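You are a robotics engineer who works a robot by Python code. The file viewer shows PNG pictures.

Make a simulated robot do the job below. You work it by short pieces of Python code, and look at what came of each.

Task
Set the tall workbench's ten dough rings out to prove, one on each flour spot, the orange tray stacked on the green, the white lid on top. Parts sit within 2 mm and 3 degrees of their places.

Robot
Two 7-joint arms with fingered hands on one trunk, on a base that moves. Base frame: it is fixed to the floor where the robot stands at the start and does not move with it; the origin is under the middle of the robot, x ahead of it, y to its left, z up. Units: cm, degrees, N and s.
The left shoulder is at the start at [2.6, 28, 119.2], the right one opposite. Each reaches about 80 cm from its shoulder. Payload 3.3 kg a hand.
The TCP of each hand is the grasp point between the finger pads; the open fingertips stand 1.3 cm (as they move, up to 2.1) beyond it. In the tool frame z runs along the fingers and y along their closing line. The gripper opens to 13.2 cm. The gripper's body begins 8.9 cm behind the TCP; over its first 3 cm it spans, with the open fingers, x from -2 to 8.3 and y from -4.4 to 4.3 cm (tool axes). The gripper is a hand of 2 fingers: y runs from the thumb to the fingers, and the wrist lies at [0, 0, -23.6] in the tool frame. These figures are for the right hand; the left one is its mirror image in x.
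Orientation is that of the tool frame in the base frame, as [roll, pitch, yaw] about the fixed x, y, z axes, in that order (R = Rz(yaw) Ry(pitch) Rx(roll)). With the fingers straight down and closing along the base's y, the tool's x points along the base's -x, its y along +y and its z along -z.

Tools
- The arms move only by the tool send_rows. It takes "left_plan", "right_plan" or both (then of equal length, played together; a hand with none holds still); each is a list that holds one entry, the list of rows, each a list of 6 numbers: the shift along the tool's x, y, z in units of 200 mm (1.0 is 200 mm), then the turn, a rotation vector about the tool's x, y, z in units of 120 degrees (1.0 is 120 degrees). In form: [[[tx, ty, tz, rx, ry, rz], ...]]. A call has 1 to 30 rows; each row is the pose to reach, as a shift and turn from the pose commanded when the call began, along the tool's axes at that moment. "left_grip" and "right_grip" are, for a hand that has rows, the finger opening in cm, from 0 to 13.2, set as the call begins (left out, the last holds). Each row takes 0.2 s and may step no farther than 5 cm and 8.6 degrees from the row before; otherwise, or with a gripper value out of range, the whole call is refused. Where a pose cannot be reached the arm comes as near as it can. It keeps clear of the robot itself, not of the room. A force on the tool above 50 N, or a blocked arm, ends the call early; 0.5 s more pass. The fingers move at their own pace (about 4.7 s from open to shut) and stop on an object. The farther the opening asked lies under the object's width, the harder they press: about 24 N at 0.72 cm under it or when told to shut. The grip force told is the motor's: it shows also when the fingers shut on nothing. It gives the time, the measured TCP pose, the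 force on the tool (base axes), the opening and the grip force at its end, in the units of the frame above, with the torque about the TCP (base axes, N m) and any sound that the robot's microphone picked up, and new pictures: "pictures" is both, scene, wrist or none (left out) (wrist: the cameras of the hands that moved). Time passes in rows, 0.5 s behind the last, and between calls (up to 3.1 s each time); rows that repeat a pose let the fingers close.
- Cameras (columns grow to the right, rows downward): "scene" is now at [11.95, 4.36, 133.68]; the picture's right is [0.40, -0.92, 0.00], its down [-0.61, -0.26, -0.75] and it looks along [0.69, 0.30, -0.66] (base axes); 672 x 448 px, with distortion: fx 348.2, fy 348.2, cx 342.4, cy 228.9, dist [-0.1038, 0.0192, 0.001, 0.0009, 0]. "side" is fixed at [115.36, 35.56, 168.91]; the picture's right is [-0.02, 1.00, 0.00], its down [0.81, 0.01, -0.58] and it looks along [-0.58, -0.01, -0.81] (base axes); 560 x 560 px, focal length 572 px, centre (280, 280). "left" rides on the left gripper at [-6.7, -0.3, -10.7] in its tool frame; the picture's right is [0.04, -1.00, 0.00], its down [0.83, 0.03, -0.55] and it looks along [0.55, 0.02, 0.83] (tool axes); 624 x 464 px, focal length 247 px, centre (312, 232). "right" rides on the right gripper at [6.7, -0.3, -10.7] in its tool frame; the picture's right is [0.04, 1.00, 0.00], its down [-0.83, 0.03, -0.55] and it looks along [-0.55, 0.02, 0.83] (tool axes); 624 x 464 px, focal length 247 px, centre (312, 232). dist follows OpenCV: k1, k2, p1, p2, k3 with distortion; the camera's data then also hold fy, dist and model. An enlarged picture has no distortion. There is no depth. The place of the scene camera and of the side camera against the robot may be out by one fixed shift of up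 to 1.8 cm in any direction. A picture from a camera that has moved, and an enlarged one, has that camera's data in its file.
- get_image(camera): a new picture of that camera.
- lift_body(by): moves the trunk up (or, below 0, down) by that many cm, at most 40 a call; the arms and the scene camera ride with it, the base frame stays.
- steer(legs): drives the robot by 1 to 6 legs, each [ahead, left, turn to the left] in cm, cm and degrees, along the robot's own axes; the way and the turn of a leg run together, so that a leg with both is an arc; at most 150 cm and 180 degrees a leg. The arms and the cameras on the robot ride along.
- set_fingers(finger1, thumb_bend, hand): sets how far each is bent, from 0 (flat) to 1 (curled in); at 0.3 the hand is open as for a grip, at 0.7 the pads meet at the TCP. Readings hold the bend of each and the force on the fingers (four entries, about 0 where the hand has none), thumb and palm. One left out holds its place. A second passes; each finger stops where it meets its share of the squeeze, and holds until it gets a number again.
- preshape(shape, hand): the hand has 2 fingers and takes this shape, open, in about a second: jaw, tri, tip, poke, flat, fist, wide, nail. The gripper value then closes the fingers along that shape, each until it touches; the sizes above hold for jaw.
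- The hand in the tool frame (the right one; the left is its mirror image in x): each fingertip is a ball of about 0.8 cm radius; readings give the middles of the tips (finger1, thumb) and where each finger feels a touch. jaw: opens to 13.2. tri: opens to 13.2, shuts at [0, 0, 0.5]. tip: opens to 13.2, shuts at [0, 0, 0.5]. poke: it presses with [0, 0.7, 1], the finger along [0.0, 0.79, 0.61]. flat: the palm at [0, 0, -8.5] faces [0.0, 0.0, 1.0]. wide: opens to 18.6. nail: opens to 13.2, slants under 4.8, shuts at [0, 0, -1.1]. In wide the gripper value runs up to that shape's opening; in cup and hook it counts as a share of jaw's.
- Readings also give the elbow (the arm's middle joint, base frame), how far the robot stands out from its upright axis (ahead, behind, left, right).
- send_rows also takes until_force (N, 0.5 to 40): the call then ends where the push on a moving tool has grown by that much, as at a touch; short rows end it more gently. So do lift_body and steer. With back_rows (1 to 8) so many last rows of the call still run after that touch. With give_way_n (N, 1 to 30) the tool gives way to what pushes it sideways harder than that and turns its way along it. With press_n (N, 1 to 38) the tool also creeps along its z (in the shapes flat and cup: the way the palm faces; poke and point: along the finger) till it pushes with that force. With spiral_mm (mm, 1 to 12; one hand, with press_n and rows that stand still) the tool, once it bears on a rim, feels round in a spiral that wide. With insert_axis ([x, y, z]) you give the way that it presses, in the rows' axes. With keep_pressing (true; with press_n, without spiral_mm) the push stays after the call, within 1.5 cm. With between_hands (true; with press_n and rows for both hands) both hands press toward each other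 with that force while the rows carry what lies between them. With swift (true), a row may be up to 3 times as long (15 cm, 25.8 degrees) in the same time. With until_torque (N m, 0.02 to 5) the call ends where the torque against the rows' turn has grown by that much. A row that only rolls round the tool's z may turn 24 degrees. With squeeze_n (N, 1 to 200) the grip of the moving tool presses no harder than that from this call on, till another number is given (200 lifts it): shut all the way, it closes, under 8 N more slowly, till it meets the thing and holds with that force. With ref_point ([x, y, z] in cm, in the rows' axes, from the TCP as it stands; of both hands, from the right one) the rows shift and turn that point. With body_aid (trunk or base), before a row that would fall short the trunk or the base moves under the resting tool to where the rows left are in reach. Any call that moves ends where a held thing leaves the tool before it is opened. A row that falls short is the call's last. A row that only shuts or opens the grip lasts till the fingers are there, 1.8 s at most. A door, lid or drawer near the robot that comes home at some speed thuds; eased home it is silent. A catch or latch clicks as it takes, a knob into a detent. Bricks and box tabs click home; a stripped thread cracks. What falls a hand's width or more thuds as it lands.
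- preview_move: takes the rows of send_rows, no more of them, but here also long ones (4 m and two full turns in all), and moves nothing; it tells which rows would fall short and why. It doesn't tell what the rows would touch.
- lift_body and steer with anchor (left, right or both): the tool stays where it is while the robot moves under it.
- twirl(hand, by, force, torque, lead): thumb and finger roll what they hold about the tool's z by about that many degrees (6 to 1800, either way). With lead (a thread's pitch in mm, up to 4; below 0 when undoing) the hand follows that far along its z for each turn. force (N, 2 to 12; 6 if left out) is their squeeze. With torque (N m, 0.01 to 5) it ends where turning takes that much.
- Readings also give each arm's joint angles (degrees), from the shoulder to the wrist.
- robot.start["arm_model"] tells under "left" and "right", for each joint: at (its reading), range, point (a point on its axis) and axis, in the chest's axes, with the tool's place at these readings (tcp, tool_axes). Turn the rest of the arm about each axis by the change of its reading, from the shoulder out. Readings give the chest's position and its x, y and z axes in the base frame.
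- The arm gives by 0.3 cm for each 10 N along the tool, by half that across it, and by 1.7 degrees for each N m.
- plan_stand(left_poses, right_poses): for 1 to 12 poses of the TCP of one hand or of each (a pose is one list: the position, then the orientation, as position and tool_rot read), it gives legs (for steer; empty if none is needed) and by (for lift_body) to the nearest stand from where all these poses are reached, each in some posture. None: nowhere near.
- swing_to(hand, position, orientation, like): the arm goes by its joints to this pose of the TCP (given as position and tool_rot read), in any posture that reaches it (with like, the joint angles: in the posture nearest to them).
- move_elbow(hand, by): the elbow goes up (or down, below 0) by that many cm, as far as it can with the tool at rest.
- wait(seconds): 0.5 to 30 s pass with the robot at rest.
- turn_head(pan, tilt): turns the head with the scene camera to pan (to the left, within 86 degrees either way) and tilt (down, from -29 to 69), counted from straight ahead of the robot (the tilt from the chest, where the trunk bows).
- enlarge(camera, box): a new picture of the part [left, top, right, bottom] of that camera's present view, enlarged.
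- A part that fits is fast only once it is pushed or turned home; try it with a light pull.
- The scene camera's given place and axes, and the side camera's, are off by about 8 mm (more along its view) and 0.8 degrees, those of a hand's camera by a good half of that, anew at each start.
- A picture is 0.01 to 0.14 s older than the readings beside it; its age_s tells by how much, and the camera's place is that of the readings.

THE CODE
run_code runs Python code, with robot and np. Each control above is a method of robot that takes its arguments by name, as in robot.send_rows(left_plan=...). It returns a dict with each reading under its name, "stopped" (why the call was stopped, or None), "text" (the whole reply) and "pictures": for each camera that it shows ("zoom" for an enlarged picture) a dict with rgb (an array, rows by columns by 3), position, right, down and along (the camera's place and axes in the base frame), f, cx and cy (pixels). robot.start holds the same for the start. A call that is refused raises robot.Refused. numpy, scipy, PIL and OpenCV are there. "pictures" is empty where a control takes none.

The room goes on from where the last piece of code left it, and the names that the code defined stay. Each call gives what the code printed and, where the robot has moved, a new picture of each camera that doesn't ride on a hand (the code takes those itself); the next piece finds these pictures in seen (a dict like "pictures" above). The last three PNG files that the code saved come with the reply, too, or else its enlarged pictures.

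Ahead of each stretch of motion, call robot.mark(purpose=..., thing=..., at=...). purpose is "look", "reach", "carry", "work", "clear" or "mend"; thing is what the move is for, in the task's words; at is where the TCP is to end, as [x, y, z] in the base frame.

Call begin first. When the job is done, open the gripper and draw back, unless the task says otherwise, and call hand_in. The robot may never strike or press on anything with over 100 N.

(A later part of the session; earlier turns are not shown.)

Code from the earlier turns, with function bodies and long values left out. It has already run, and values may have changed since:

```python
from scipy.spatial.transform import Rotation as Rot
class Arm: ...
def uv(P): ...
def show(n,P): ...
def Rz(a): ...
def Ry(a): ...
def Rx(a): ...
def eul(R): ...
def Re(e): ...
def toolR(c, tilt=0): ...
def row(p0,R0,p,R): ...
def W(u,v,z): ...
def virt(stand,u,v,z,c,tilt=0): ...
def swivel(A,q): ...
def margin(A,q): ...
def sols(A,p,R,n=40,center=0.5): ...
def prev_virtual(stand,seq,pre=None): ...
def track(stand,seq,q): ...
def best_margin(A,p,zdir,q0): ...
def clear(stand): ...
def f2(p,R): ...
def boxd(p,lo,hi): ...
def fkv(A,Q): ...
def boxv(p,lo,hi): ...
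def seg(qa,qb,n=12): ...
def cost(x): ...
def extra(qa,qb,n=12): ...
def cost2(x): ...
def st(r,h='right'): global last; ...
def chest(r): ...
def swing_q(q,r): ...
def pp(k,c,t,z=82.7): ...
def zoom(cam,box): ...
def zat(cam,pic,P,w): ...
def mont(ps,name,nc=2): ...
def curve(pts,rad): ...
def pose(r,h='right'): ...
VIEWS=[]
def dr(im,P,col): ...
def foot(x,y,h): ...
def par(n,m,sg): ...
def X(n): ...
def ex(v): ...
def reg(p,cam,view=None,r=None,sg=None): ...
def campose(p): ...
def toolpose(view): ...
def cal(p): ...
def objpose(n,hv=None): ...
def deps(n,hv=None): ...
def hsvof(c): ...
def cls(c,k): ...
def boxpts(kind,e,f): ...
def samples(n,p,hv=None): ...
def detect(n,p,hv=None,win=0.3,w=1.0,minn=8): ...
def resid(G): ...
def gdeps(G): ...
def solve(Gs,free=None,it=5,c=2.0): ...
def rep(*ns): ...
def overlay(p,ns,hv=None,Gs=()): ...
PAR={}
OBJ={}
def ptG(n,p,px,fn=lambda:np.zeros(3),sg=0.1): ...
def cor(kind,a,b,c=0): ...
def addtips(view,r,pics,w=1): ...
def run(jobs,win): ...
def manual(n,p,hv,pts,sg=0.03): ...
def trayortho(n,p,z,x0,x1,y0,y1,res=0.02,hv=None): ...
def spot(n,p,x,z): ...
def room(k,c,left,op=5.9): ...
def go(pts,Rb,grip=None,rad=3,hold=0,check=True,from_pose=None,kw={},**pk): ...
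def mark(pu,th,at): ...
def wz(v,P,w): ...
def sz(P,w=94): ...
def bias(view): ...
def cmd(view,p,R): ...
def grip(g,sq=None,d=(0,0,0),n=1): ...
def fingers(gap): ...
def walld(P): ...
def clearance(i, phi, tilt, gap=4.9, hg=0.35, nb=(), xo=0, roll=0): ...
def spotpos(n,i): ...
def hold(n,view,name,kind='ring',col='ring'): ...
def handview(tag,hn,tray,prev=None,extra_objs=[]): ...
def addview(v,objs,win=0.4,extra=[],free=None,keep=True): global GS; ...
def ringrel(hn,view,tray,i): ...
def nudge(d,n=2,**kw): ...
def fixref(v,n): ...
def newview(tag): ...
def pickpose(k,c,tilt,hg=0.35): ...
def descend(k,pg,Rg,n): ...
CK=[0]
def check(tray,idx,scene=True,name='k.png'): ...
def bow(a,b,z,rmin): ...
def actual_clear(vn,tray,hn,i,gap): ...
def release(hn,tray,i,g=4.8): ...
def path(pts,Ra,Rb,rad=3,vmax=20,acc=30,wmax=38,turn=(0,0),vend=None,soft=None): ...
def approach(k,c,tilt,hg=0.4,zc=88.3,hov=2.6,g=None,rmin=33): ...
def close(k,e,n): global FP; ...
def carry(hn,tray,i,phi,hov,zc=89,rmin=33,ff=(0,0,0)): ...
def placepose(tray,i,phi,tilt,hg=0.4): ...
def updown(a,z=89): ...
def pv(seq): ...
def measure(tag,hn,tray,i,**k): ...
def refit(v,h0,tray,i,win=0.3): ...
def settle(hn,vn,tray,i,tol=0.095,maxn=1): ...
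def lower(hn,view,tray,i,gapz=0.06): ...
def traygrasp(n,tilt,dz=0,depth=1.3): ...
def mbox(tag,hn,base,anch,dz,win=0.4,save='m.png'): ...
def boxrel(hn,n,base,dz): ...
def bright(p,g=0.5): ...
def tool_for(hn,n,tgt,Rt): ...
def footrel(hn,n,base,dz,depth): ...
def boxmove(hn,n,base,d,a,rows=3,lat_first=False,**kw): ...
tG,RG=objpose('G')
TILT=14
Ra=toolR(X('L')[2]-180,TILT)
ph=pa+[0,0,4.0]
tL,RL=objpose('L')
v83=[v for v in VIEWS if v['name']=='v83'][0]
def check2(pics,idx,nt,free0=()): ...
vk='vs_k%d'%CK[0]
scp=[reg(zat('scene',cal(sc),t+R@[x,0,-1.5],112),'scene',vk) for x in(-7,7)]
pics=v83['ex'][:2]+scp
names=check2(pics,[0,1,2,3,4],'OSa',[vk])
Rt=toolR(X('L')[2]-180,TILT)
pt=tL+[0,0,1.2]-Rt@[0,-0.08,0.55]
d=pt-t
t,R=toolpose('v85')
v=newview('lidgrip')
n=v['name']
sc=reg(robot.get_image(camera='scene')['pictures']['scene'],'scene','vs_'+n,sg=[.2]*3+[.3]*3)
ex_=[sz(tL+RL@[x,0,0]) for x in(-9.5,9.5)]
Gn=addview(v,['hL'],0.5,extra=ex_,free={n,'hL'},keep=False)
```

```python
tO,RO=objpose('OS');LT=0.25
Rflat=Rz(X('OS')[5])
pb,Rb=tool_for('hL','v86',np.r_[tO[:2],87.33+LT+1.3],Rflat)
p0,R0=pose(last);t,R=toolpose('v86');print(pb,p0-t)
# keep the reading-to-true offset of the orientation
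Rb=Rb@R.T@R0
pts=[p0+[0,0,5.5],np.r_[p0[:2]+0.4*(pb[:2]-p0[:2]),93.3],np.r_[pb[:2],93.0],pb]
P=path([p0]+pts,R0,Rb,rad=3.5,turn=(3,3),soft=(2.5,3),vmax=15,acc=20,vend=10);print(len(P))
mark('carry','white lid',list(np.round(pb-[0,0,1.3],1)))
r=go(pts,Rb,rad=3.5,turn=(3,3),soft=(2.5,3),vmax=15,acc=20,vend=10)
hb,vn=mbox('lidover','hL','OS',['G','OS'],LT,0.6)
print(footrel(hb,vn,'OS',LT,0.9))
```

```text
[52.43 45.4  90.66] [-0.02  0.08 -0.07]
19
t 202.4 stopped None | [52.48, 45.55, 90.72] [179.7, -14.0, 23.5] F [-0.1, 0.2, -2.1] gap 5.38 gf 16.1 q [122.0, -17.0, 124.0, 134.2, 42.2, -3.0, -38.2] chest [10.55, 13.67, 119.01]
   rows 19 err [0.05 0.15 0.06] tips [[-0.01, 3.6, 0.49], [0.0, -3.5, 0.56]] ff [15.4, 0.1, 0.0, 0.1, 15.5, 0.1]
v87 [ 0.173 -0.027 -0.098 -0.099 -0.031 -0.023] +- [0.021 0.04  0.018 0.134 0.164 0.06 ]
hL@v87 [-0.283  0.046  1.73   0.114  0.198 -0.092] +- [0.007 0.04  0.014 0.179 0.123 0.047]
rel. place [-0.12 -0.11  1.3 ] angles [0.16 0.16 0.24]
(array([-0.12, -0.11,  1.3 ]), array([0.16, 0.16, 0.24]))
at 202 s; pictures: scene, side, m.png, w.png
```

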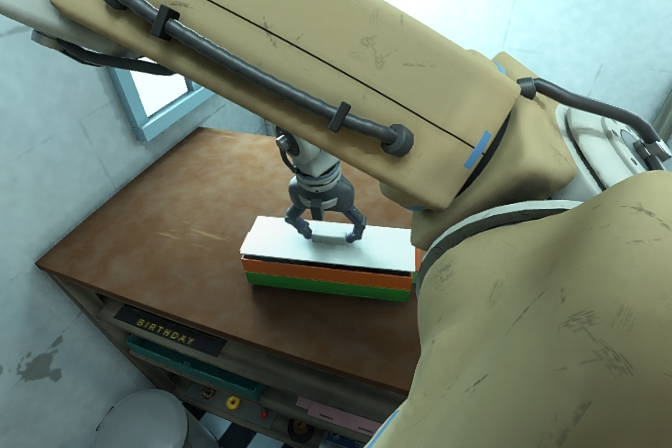

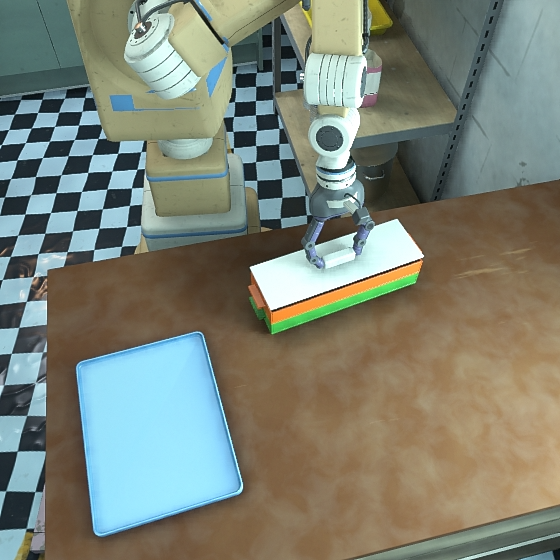

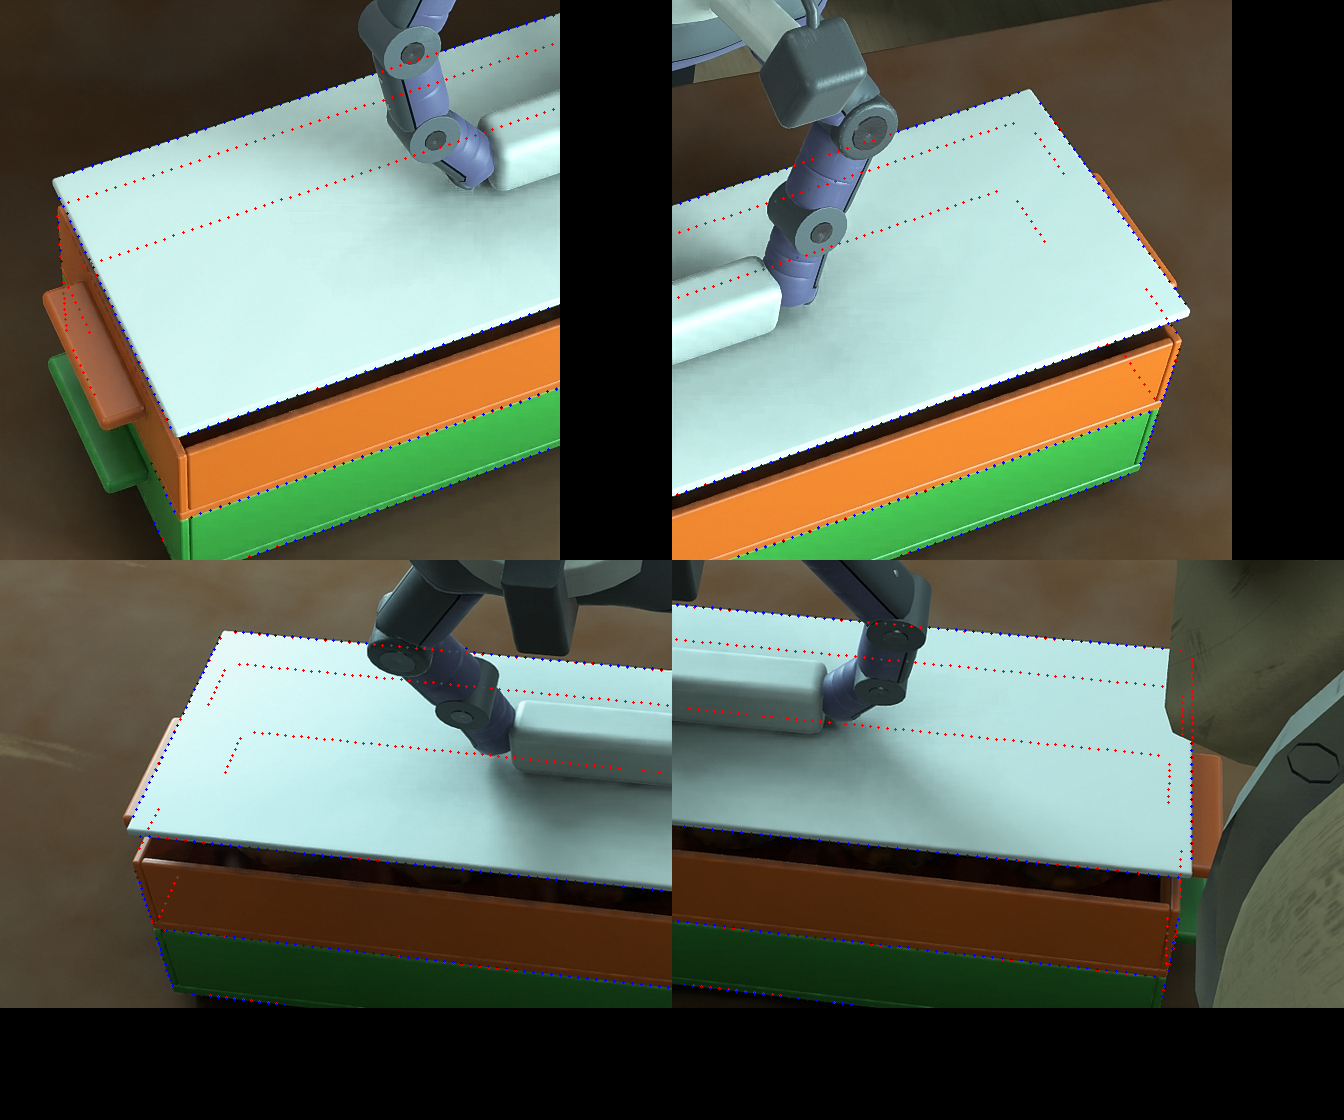

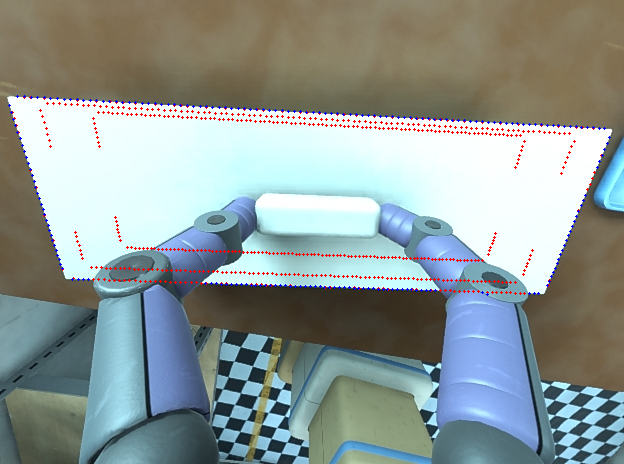

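```python
r=boxmove(hb,vn,'OS',[0.10,0.09,-0.58],[-0.12,-0.12,-0.18],rows=3,lat_first=True)
hb,vn=mbox('lidover2',hb,'OS',['G','OS'],LT,0.4)
print(footrel(hb,vn,'OS',LT,0.9))
```

```text
t 203.4 stopped None | [52.46, 45.45, 90.06] [179.6, -13.9, 23.0] F [-0.3, -0.2, -0.8] gap 5.38 gf 16.1 q [121.0, -17.1, 124.5, 133.8, 42.1, -3.8, -37.0] chest [10.55, 13.68, 119.01]
   M [0.07, 0.0, -0.03] ff [15.4, 0.1, 0.0, 0.0, 15.4, 0.0] {}
v88 [ 0.111  0.079 -0.114 -0.028  0.015 -0.008] +- [0.021 0.04  0.017 0.134 0.162 0.061]
hL@v88 [-0.285  0.046  1.733  0.134  0.184 -0.094] +- [0.007 0.04  0.013 0.176 0.124 0.047]
rel. place [-0.05 -0.05  0.77] angles [ 0.15  0.15 -0.13]
(array([-0.06, -0.04,  0.77]), array([ 0.15,  0.15, -0.13]))
at 203 s; pictures: scene, side, m.png, w.png
```

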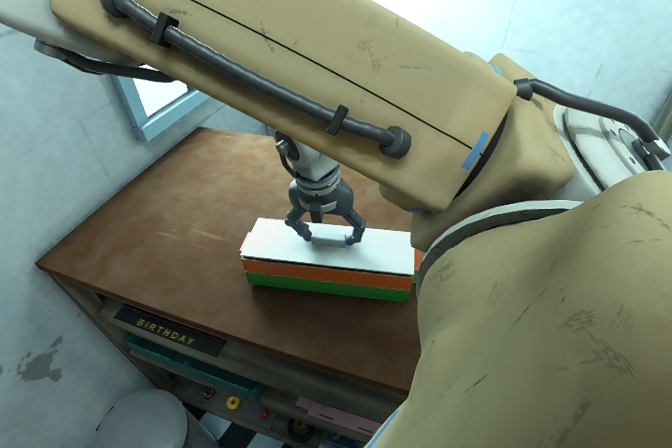

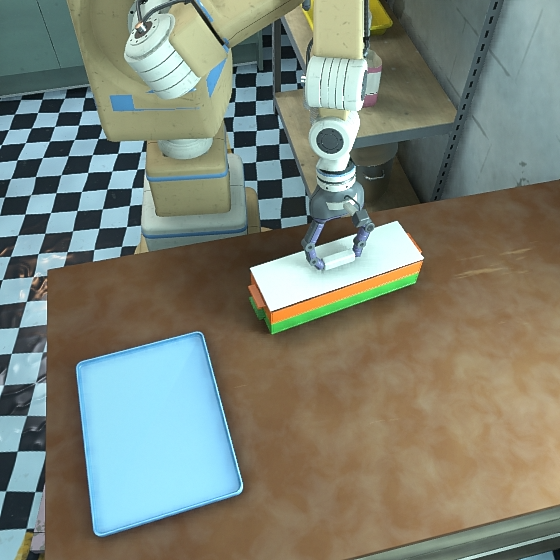

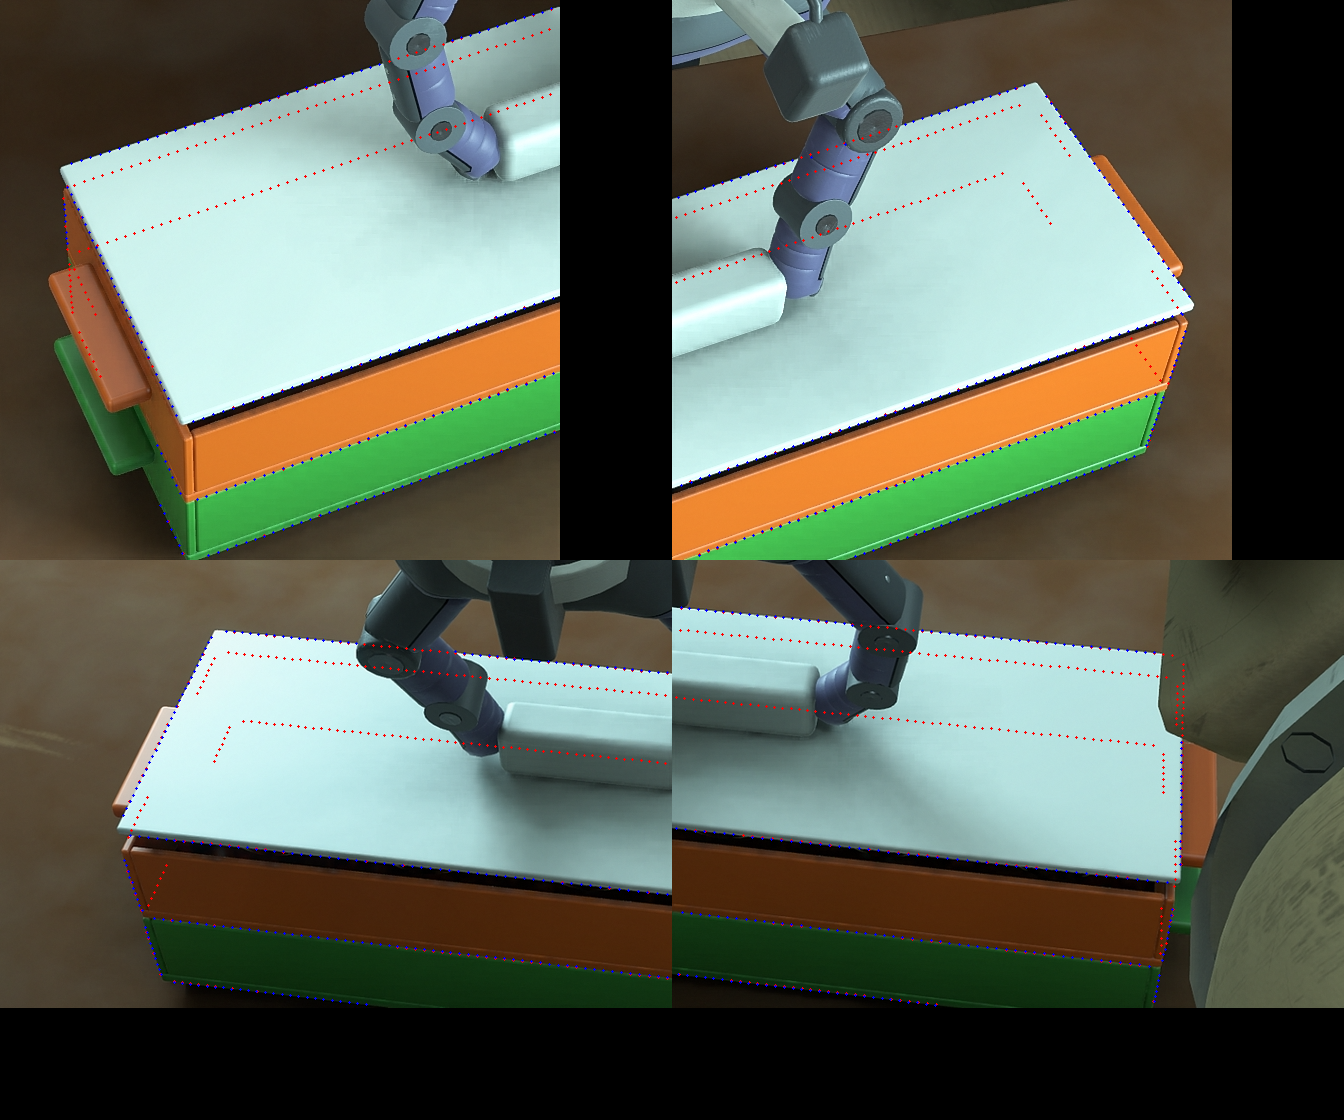

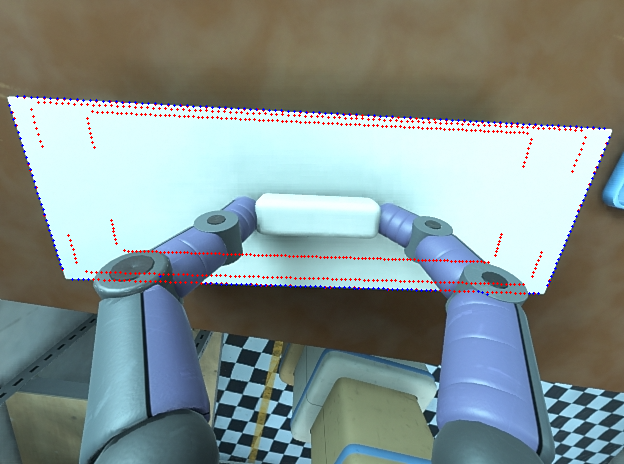

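```python
r=boxmove(hb,vn,'OS',[0.045,0.035,-1.0],[-0.08,-0.08,0.06],rows=7,lat_first=True,until_force=4.0)
print(r['stopped'])
hb,vn=mbox('lidseat',hb,'OS',['G','OS'],LT,0.4)
print(footrel(hb,vn,'OS',LT,0.9))
```

```text
t 205.4 stopped stopped in row 7 (right hand): the force on the tool changed by as much as was asked; the commanded pose now lies on the row's line, as far along as the tool got | [52.08, 45.41, 89.42] [179.7, -13.9, 23.0] F [0.8, 0.3, -0.3] gap 5.35 gf 16.1 q [119.6, -17.1, 125.1, 133.6, 42.1, -5.2, -36.2] chest [10.53, 13.68, 119.01]
   M [0.02, 0.0, 0.04] ff [15.5, 0.0, 0.0, 0.0, 15.6, 0.0] {}
stopped in row 7 (right hand): the force on the tool changed by as much as was asked; the commanded pose now lies on the row's line, as far along as the tool got
v89 [ 0.004  0.028 -0.062 -0.091 -0.081  0.022] +- [0.02  0.04  0.017 0.132 0.16  0.061]
hL@v89 [-0.262  0.052  1.718  0.169  0.058 -0.005] +- [0.007 0.039 0.013 0.174 0.122 0.049]
rel. place [-0.03  0.1   0.06] angles [ 0.1   0.08 -0.08]
(array([-0.03,  0.1 ,  0.06]), array([ 0.1 ,  0.08, -0.08]))
at 205 s; pictures: scene, side, m.png, w.png
```

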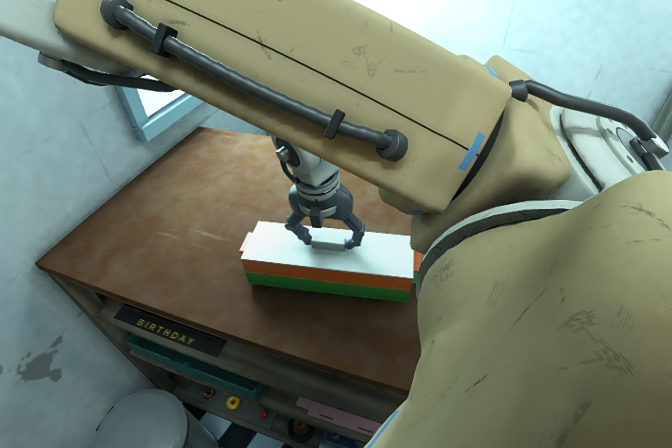

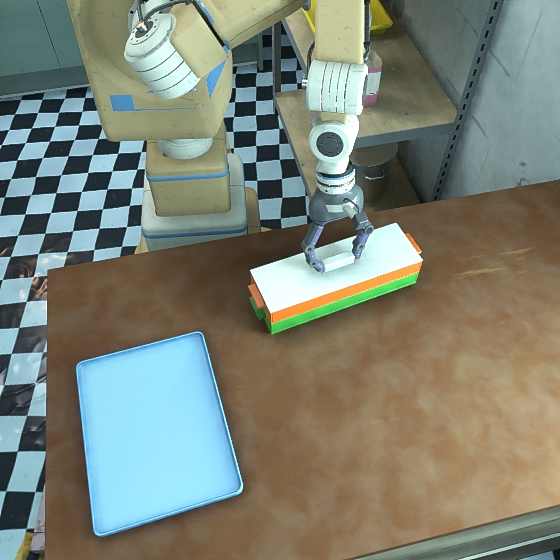

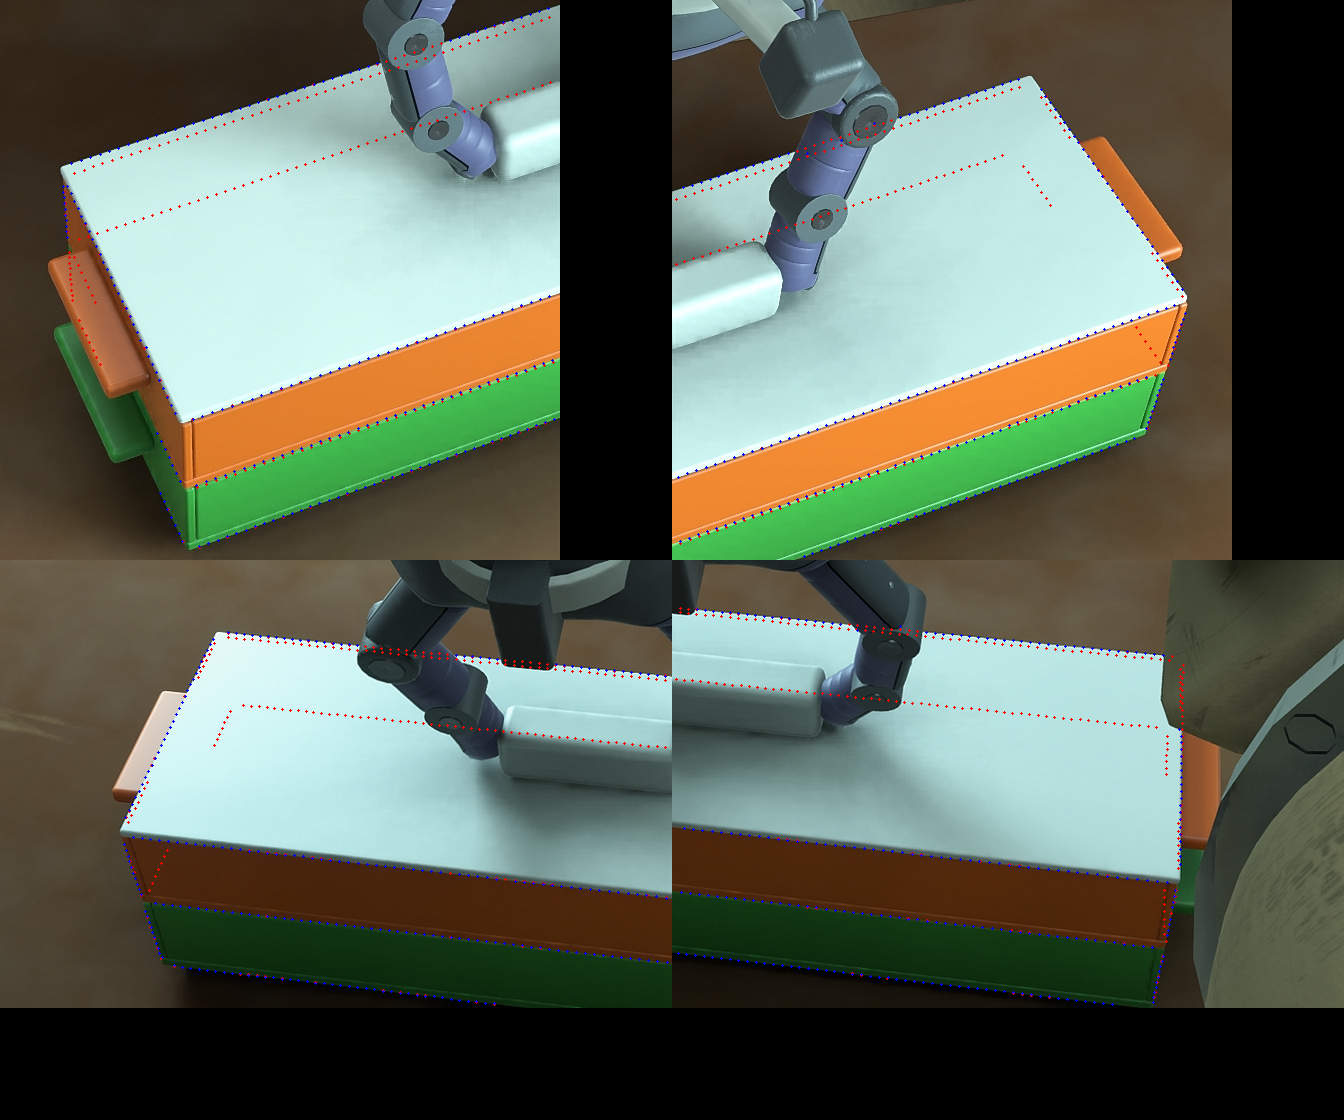

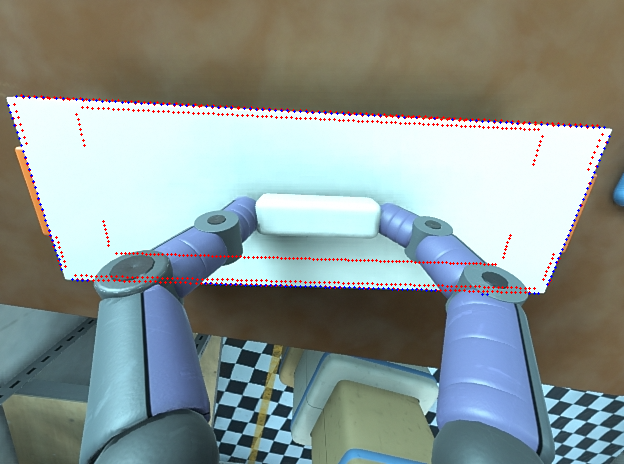

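```python
SK=[0]
def stackcheck(lid0,save='m.png'):
    SK[0]+=1;k=SK[0];g,o,l='Gs%d'%k,'Os%d'%k,'Ls%d'%k
    OBJ[g]=dict(OBJ['G']);par(g,X('G'),1.0)
    OBJ[o]=dict(OBJ['OS']);par(o,[X('OS')[0],X('OS')[1],87.33,0,0,X('OS')[5]],[1,1,1e-3,1e-3,1e-3,1])
    OBJ[l]=dict(kind='lid',col='lid');par(l,lid0,1.0)
    vs='vs_s%d'%k;sc=reg(robot.get_image(camera='scene')['pictures']['scene'],'scene',vs,sg=[.2]*3+[.3]*3);X(vs)[:]=X('vs3');PAR[vs]['m'][:]=X('vs3')
    t,R=objpose(o)
    pics=[sz(t+R@[x,0,-3]) for x in(-9.5,9.5)]+[reg(zat('scene',cal(sc),t+R@[x,0,-3],120),'scene',vs) for x in(9,-9)]+[sz(t+R@[0,0,-3]),reg(zoom('scene',[215,165,445,318]),'scene',vs)]
    jobs=[(n,p,None,0.5 if p['cam']=='scene' else 1) for p in pics for n in(g,o,l)];free={g,o,l,vs}
    G_=run(jobs,0.25);solve(G_,free=free,c=5);G_=run(jobs,0.12);solve(G_,free=free)
    rep(g,o,l,vs)
    print('green moved',X(g)-X('G'))
    for a,b in((o,g),(l,o),(l,g)):
        ta,Ra_=objpose(a);tb,Rb_=objpose(b);print(a,'on',b,np.round(10*Rb_.T@(ta-tb),2),'mm',np.degrees(Rot.from_matrix(Rb_.T@Ra_).as_rotvec()))
    mont([p['rgb'] for p in pics[:4]],save,2);return g,o,l
t,R=objpose(hb,vn)
stackcheck([t[0],t[1],t[2],0,0,112.9])
```

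```text
Gs1 [ 52.544  45.406 113.049] +- [0.006 0.01  0.027]
Os1 [ 52.537  45.39   87.33    0.      0.    112.866] +- [0.005 0.008 0.001 0.001 0.001 0.029]
Ls1 [ 52.487  45.337  87.615   0.048   0.019 112.862] +- [0.009 0.007 0.011 0.073 0.052 0.04 ]
vs_s1 [ 0.1   -0.012 -0.052  0.064  0.04   0.069] +- [0.114 0.135 0.091 0.114 0.103 0.088]
green moved [-0.   -0.01 -0.02]
Os1 on Gs1 [-0.11  0.13 33.89] mm [ 0.    0.   -0.18]
Ls1 on Os1 [-0.3   0.66  2.85] mm [ 0.05  0.02 -0.  ]
Ls1 on Gs1 [-0.41  0.79 36.73] mm [ 0.05  0.02 -0.19]
at 205 s; pictures: m.png
```

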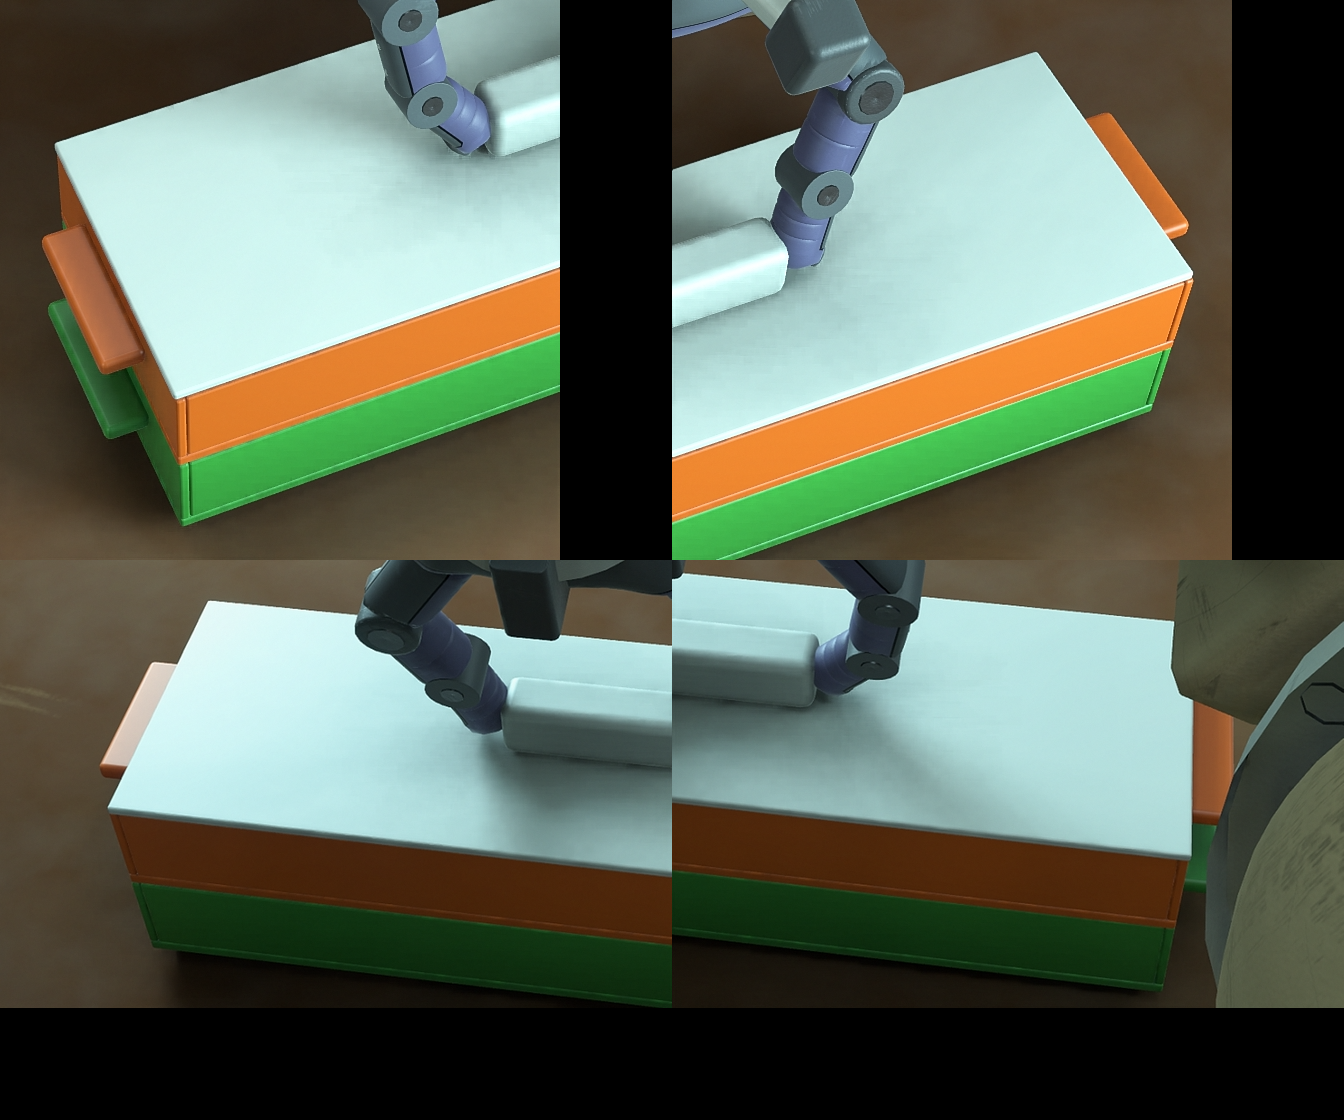

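```python
p0,R0=pose(last);pe=p0+[5,1,14];Re=toolR(-67,3)
P=path([p0,p0+[0,0,5],pe],R0,Re,rad=3,turn=(3,0),soft=(5,4));print(robot.preview_move(right_plan=[[row(p0,R0,*a) for a in P]])['text'].split('\n')[0],len(P))
mark('clear','white lid',list(np.round(pe,1)))
r=grip(8.0)
r=go([pose(last)[0]+[0,0,5],pe],Re,grip=11,rad=3,turn=(3,0),soft=(5,4))
stackcheck(list(X('Ls1')))
```

```text
every row is in reach 8
t 206.4 stopped None | [52.2, 45.45, 89.35] [179.6, -13.9, 23.0] F [-0.3, -0.5, 0.0] gap 8.07 gf 0.0 q [119.4, -17.2, 125.2, 133.4, 42.0, -5.1, -35.9] chest [10.53, 13.67, 119.01]
   tips [[-0.01, 4.82, 0.56], [0.02, -4.96, 0.46]] ff [0.0, 0.1, 0.0, 0.1, 0.0, 0.0] bend [0.45, 0.46]
Traceback (most recent call last):
  File "code109", line 5, in <module>
    r=go([pose(last)[0]+[0,0,5],pe],Re,grip=11,rad=3,turn=(3,0),soft=(5,4))
          ~~~~^^^^^^
  File "code25", line 28, in pose
    def pose(r,h='right'):return np.array(r[h+'_position'],float),Re(r[h+'_tool_rot'])
                                                                  ~~^^^^^^^^^^^^^^^^^^
TypeError: 'numpy.ndarray' object is not callable
at 206 s; pictures: scene, side
```

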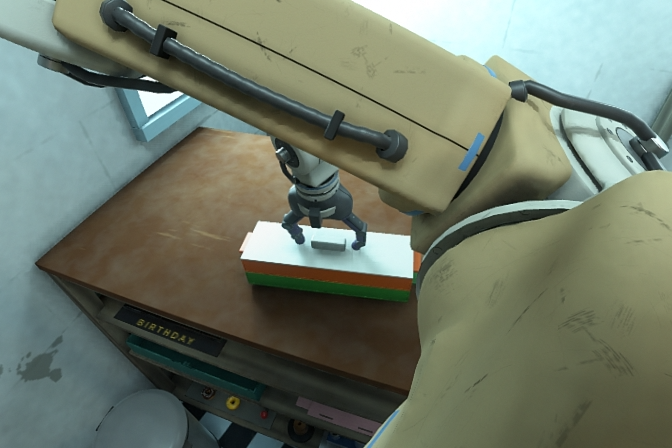

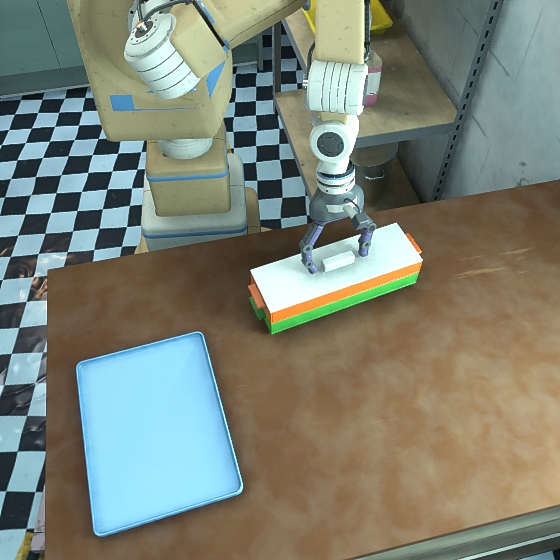

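```python
Rend=Re
def Re(e):return Rot.from_euler('xyz',e,degrees=True).as_matrix()
assert np.degrees(Rot.from_matrix(pose(last)[1].T@R0).magnitude())<1
r=go([pose(last)[0]+[0,0,5],pe],Rend,grip=13.2,rad=3,turn=(3,0),soft=(5,4))
stackcheck(list(X('Ls1')))
```

```text
t 208.5 stopped None | [57.28, 46.31, 103.56] [-179.7, -3.3, 23.1] F [0.2, 0.1, -0.2] gap 13.13 gf 0.1 q [141.2, -5.3, 110.1, 116.7, 50.0, 34.8, -44.3] chest [10.59, 13.64, 119.01]
   rows 8 err [ 0.2  -0.1   0.14] tips [[-0.04, 7.33, 0.53], [-0.01, -7.49, 0.41]] ff [0.0, 0.0, 0.1, 0.0, 0.0, 0.0]
Gs2 [ 52.542  45.405 113.053] +- [0.006 0.01  0.027]
Os2 [ 52.534  45.39   87.33    0.     -0.    112.869] +- [0.005 0.009 0.001 0.001 0.001 0.029]
Ls2 [ 52.483  45.363  87.616   0.038   0.005 112.818] +- [0.009 0.008 0.011 0.071 0.053 0.04 ]
vs_s2 [ 0.104 -0.01  -0.054  0.064  0.044  0.067] +- [0.114 0.135 0.09  0.114 0.103 0.088]
green moved [-0.01 -0.01 -0.02]
Os2 on Gs2 [-0.11  0.13 33.89] mm [ 0.   -0.   -0.18]
Ls2 on Os2 [-0.05  0.58  2.86] mm [ 0.04  0.01 -0.05]
Ls2 on Gs2 [-0.16  0.72 36.75] mm [ 0.04  0.01 -0.24]
at 208 s; pictures: scene, side, m.png
```

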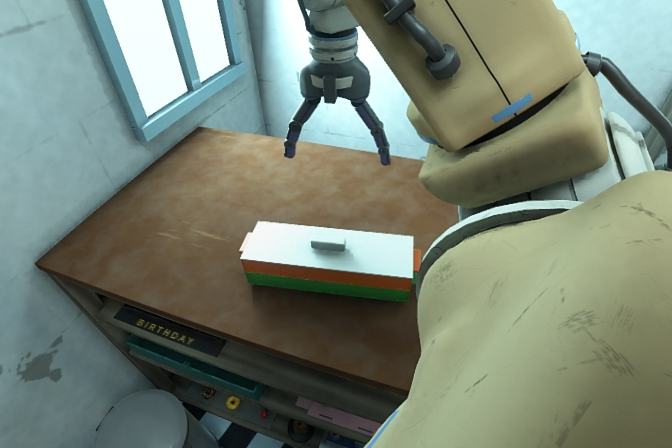

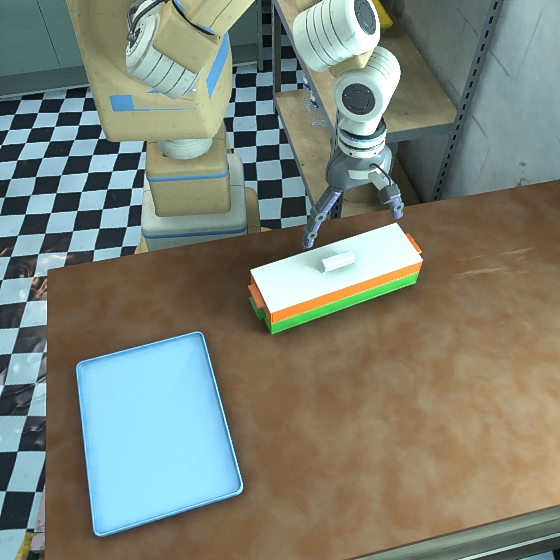

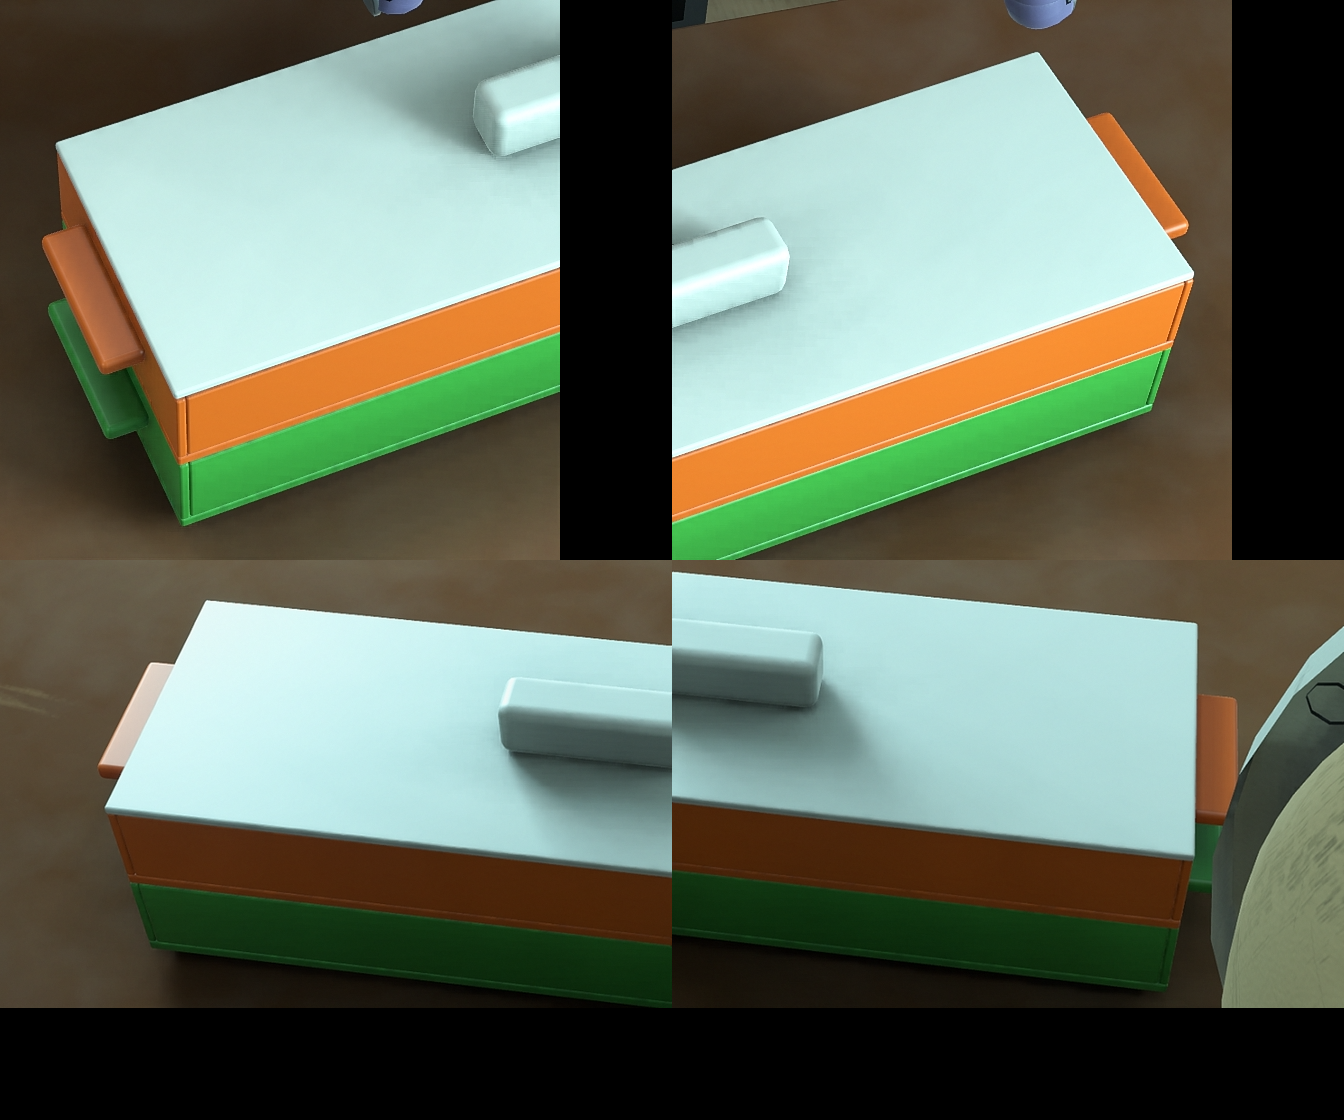

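Request:
hand_in()

```text
Handed in.
```

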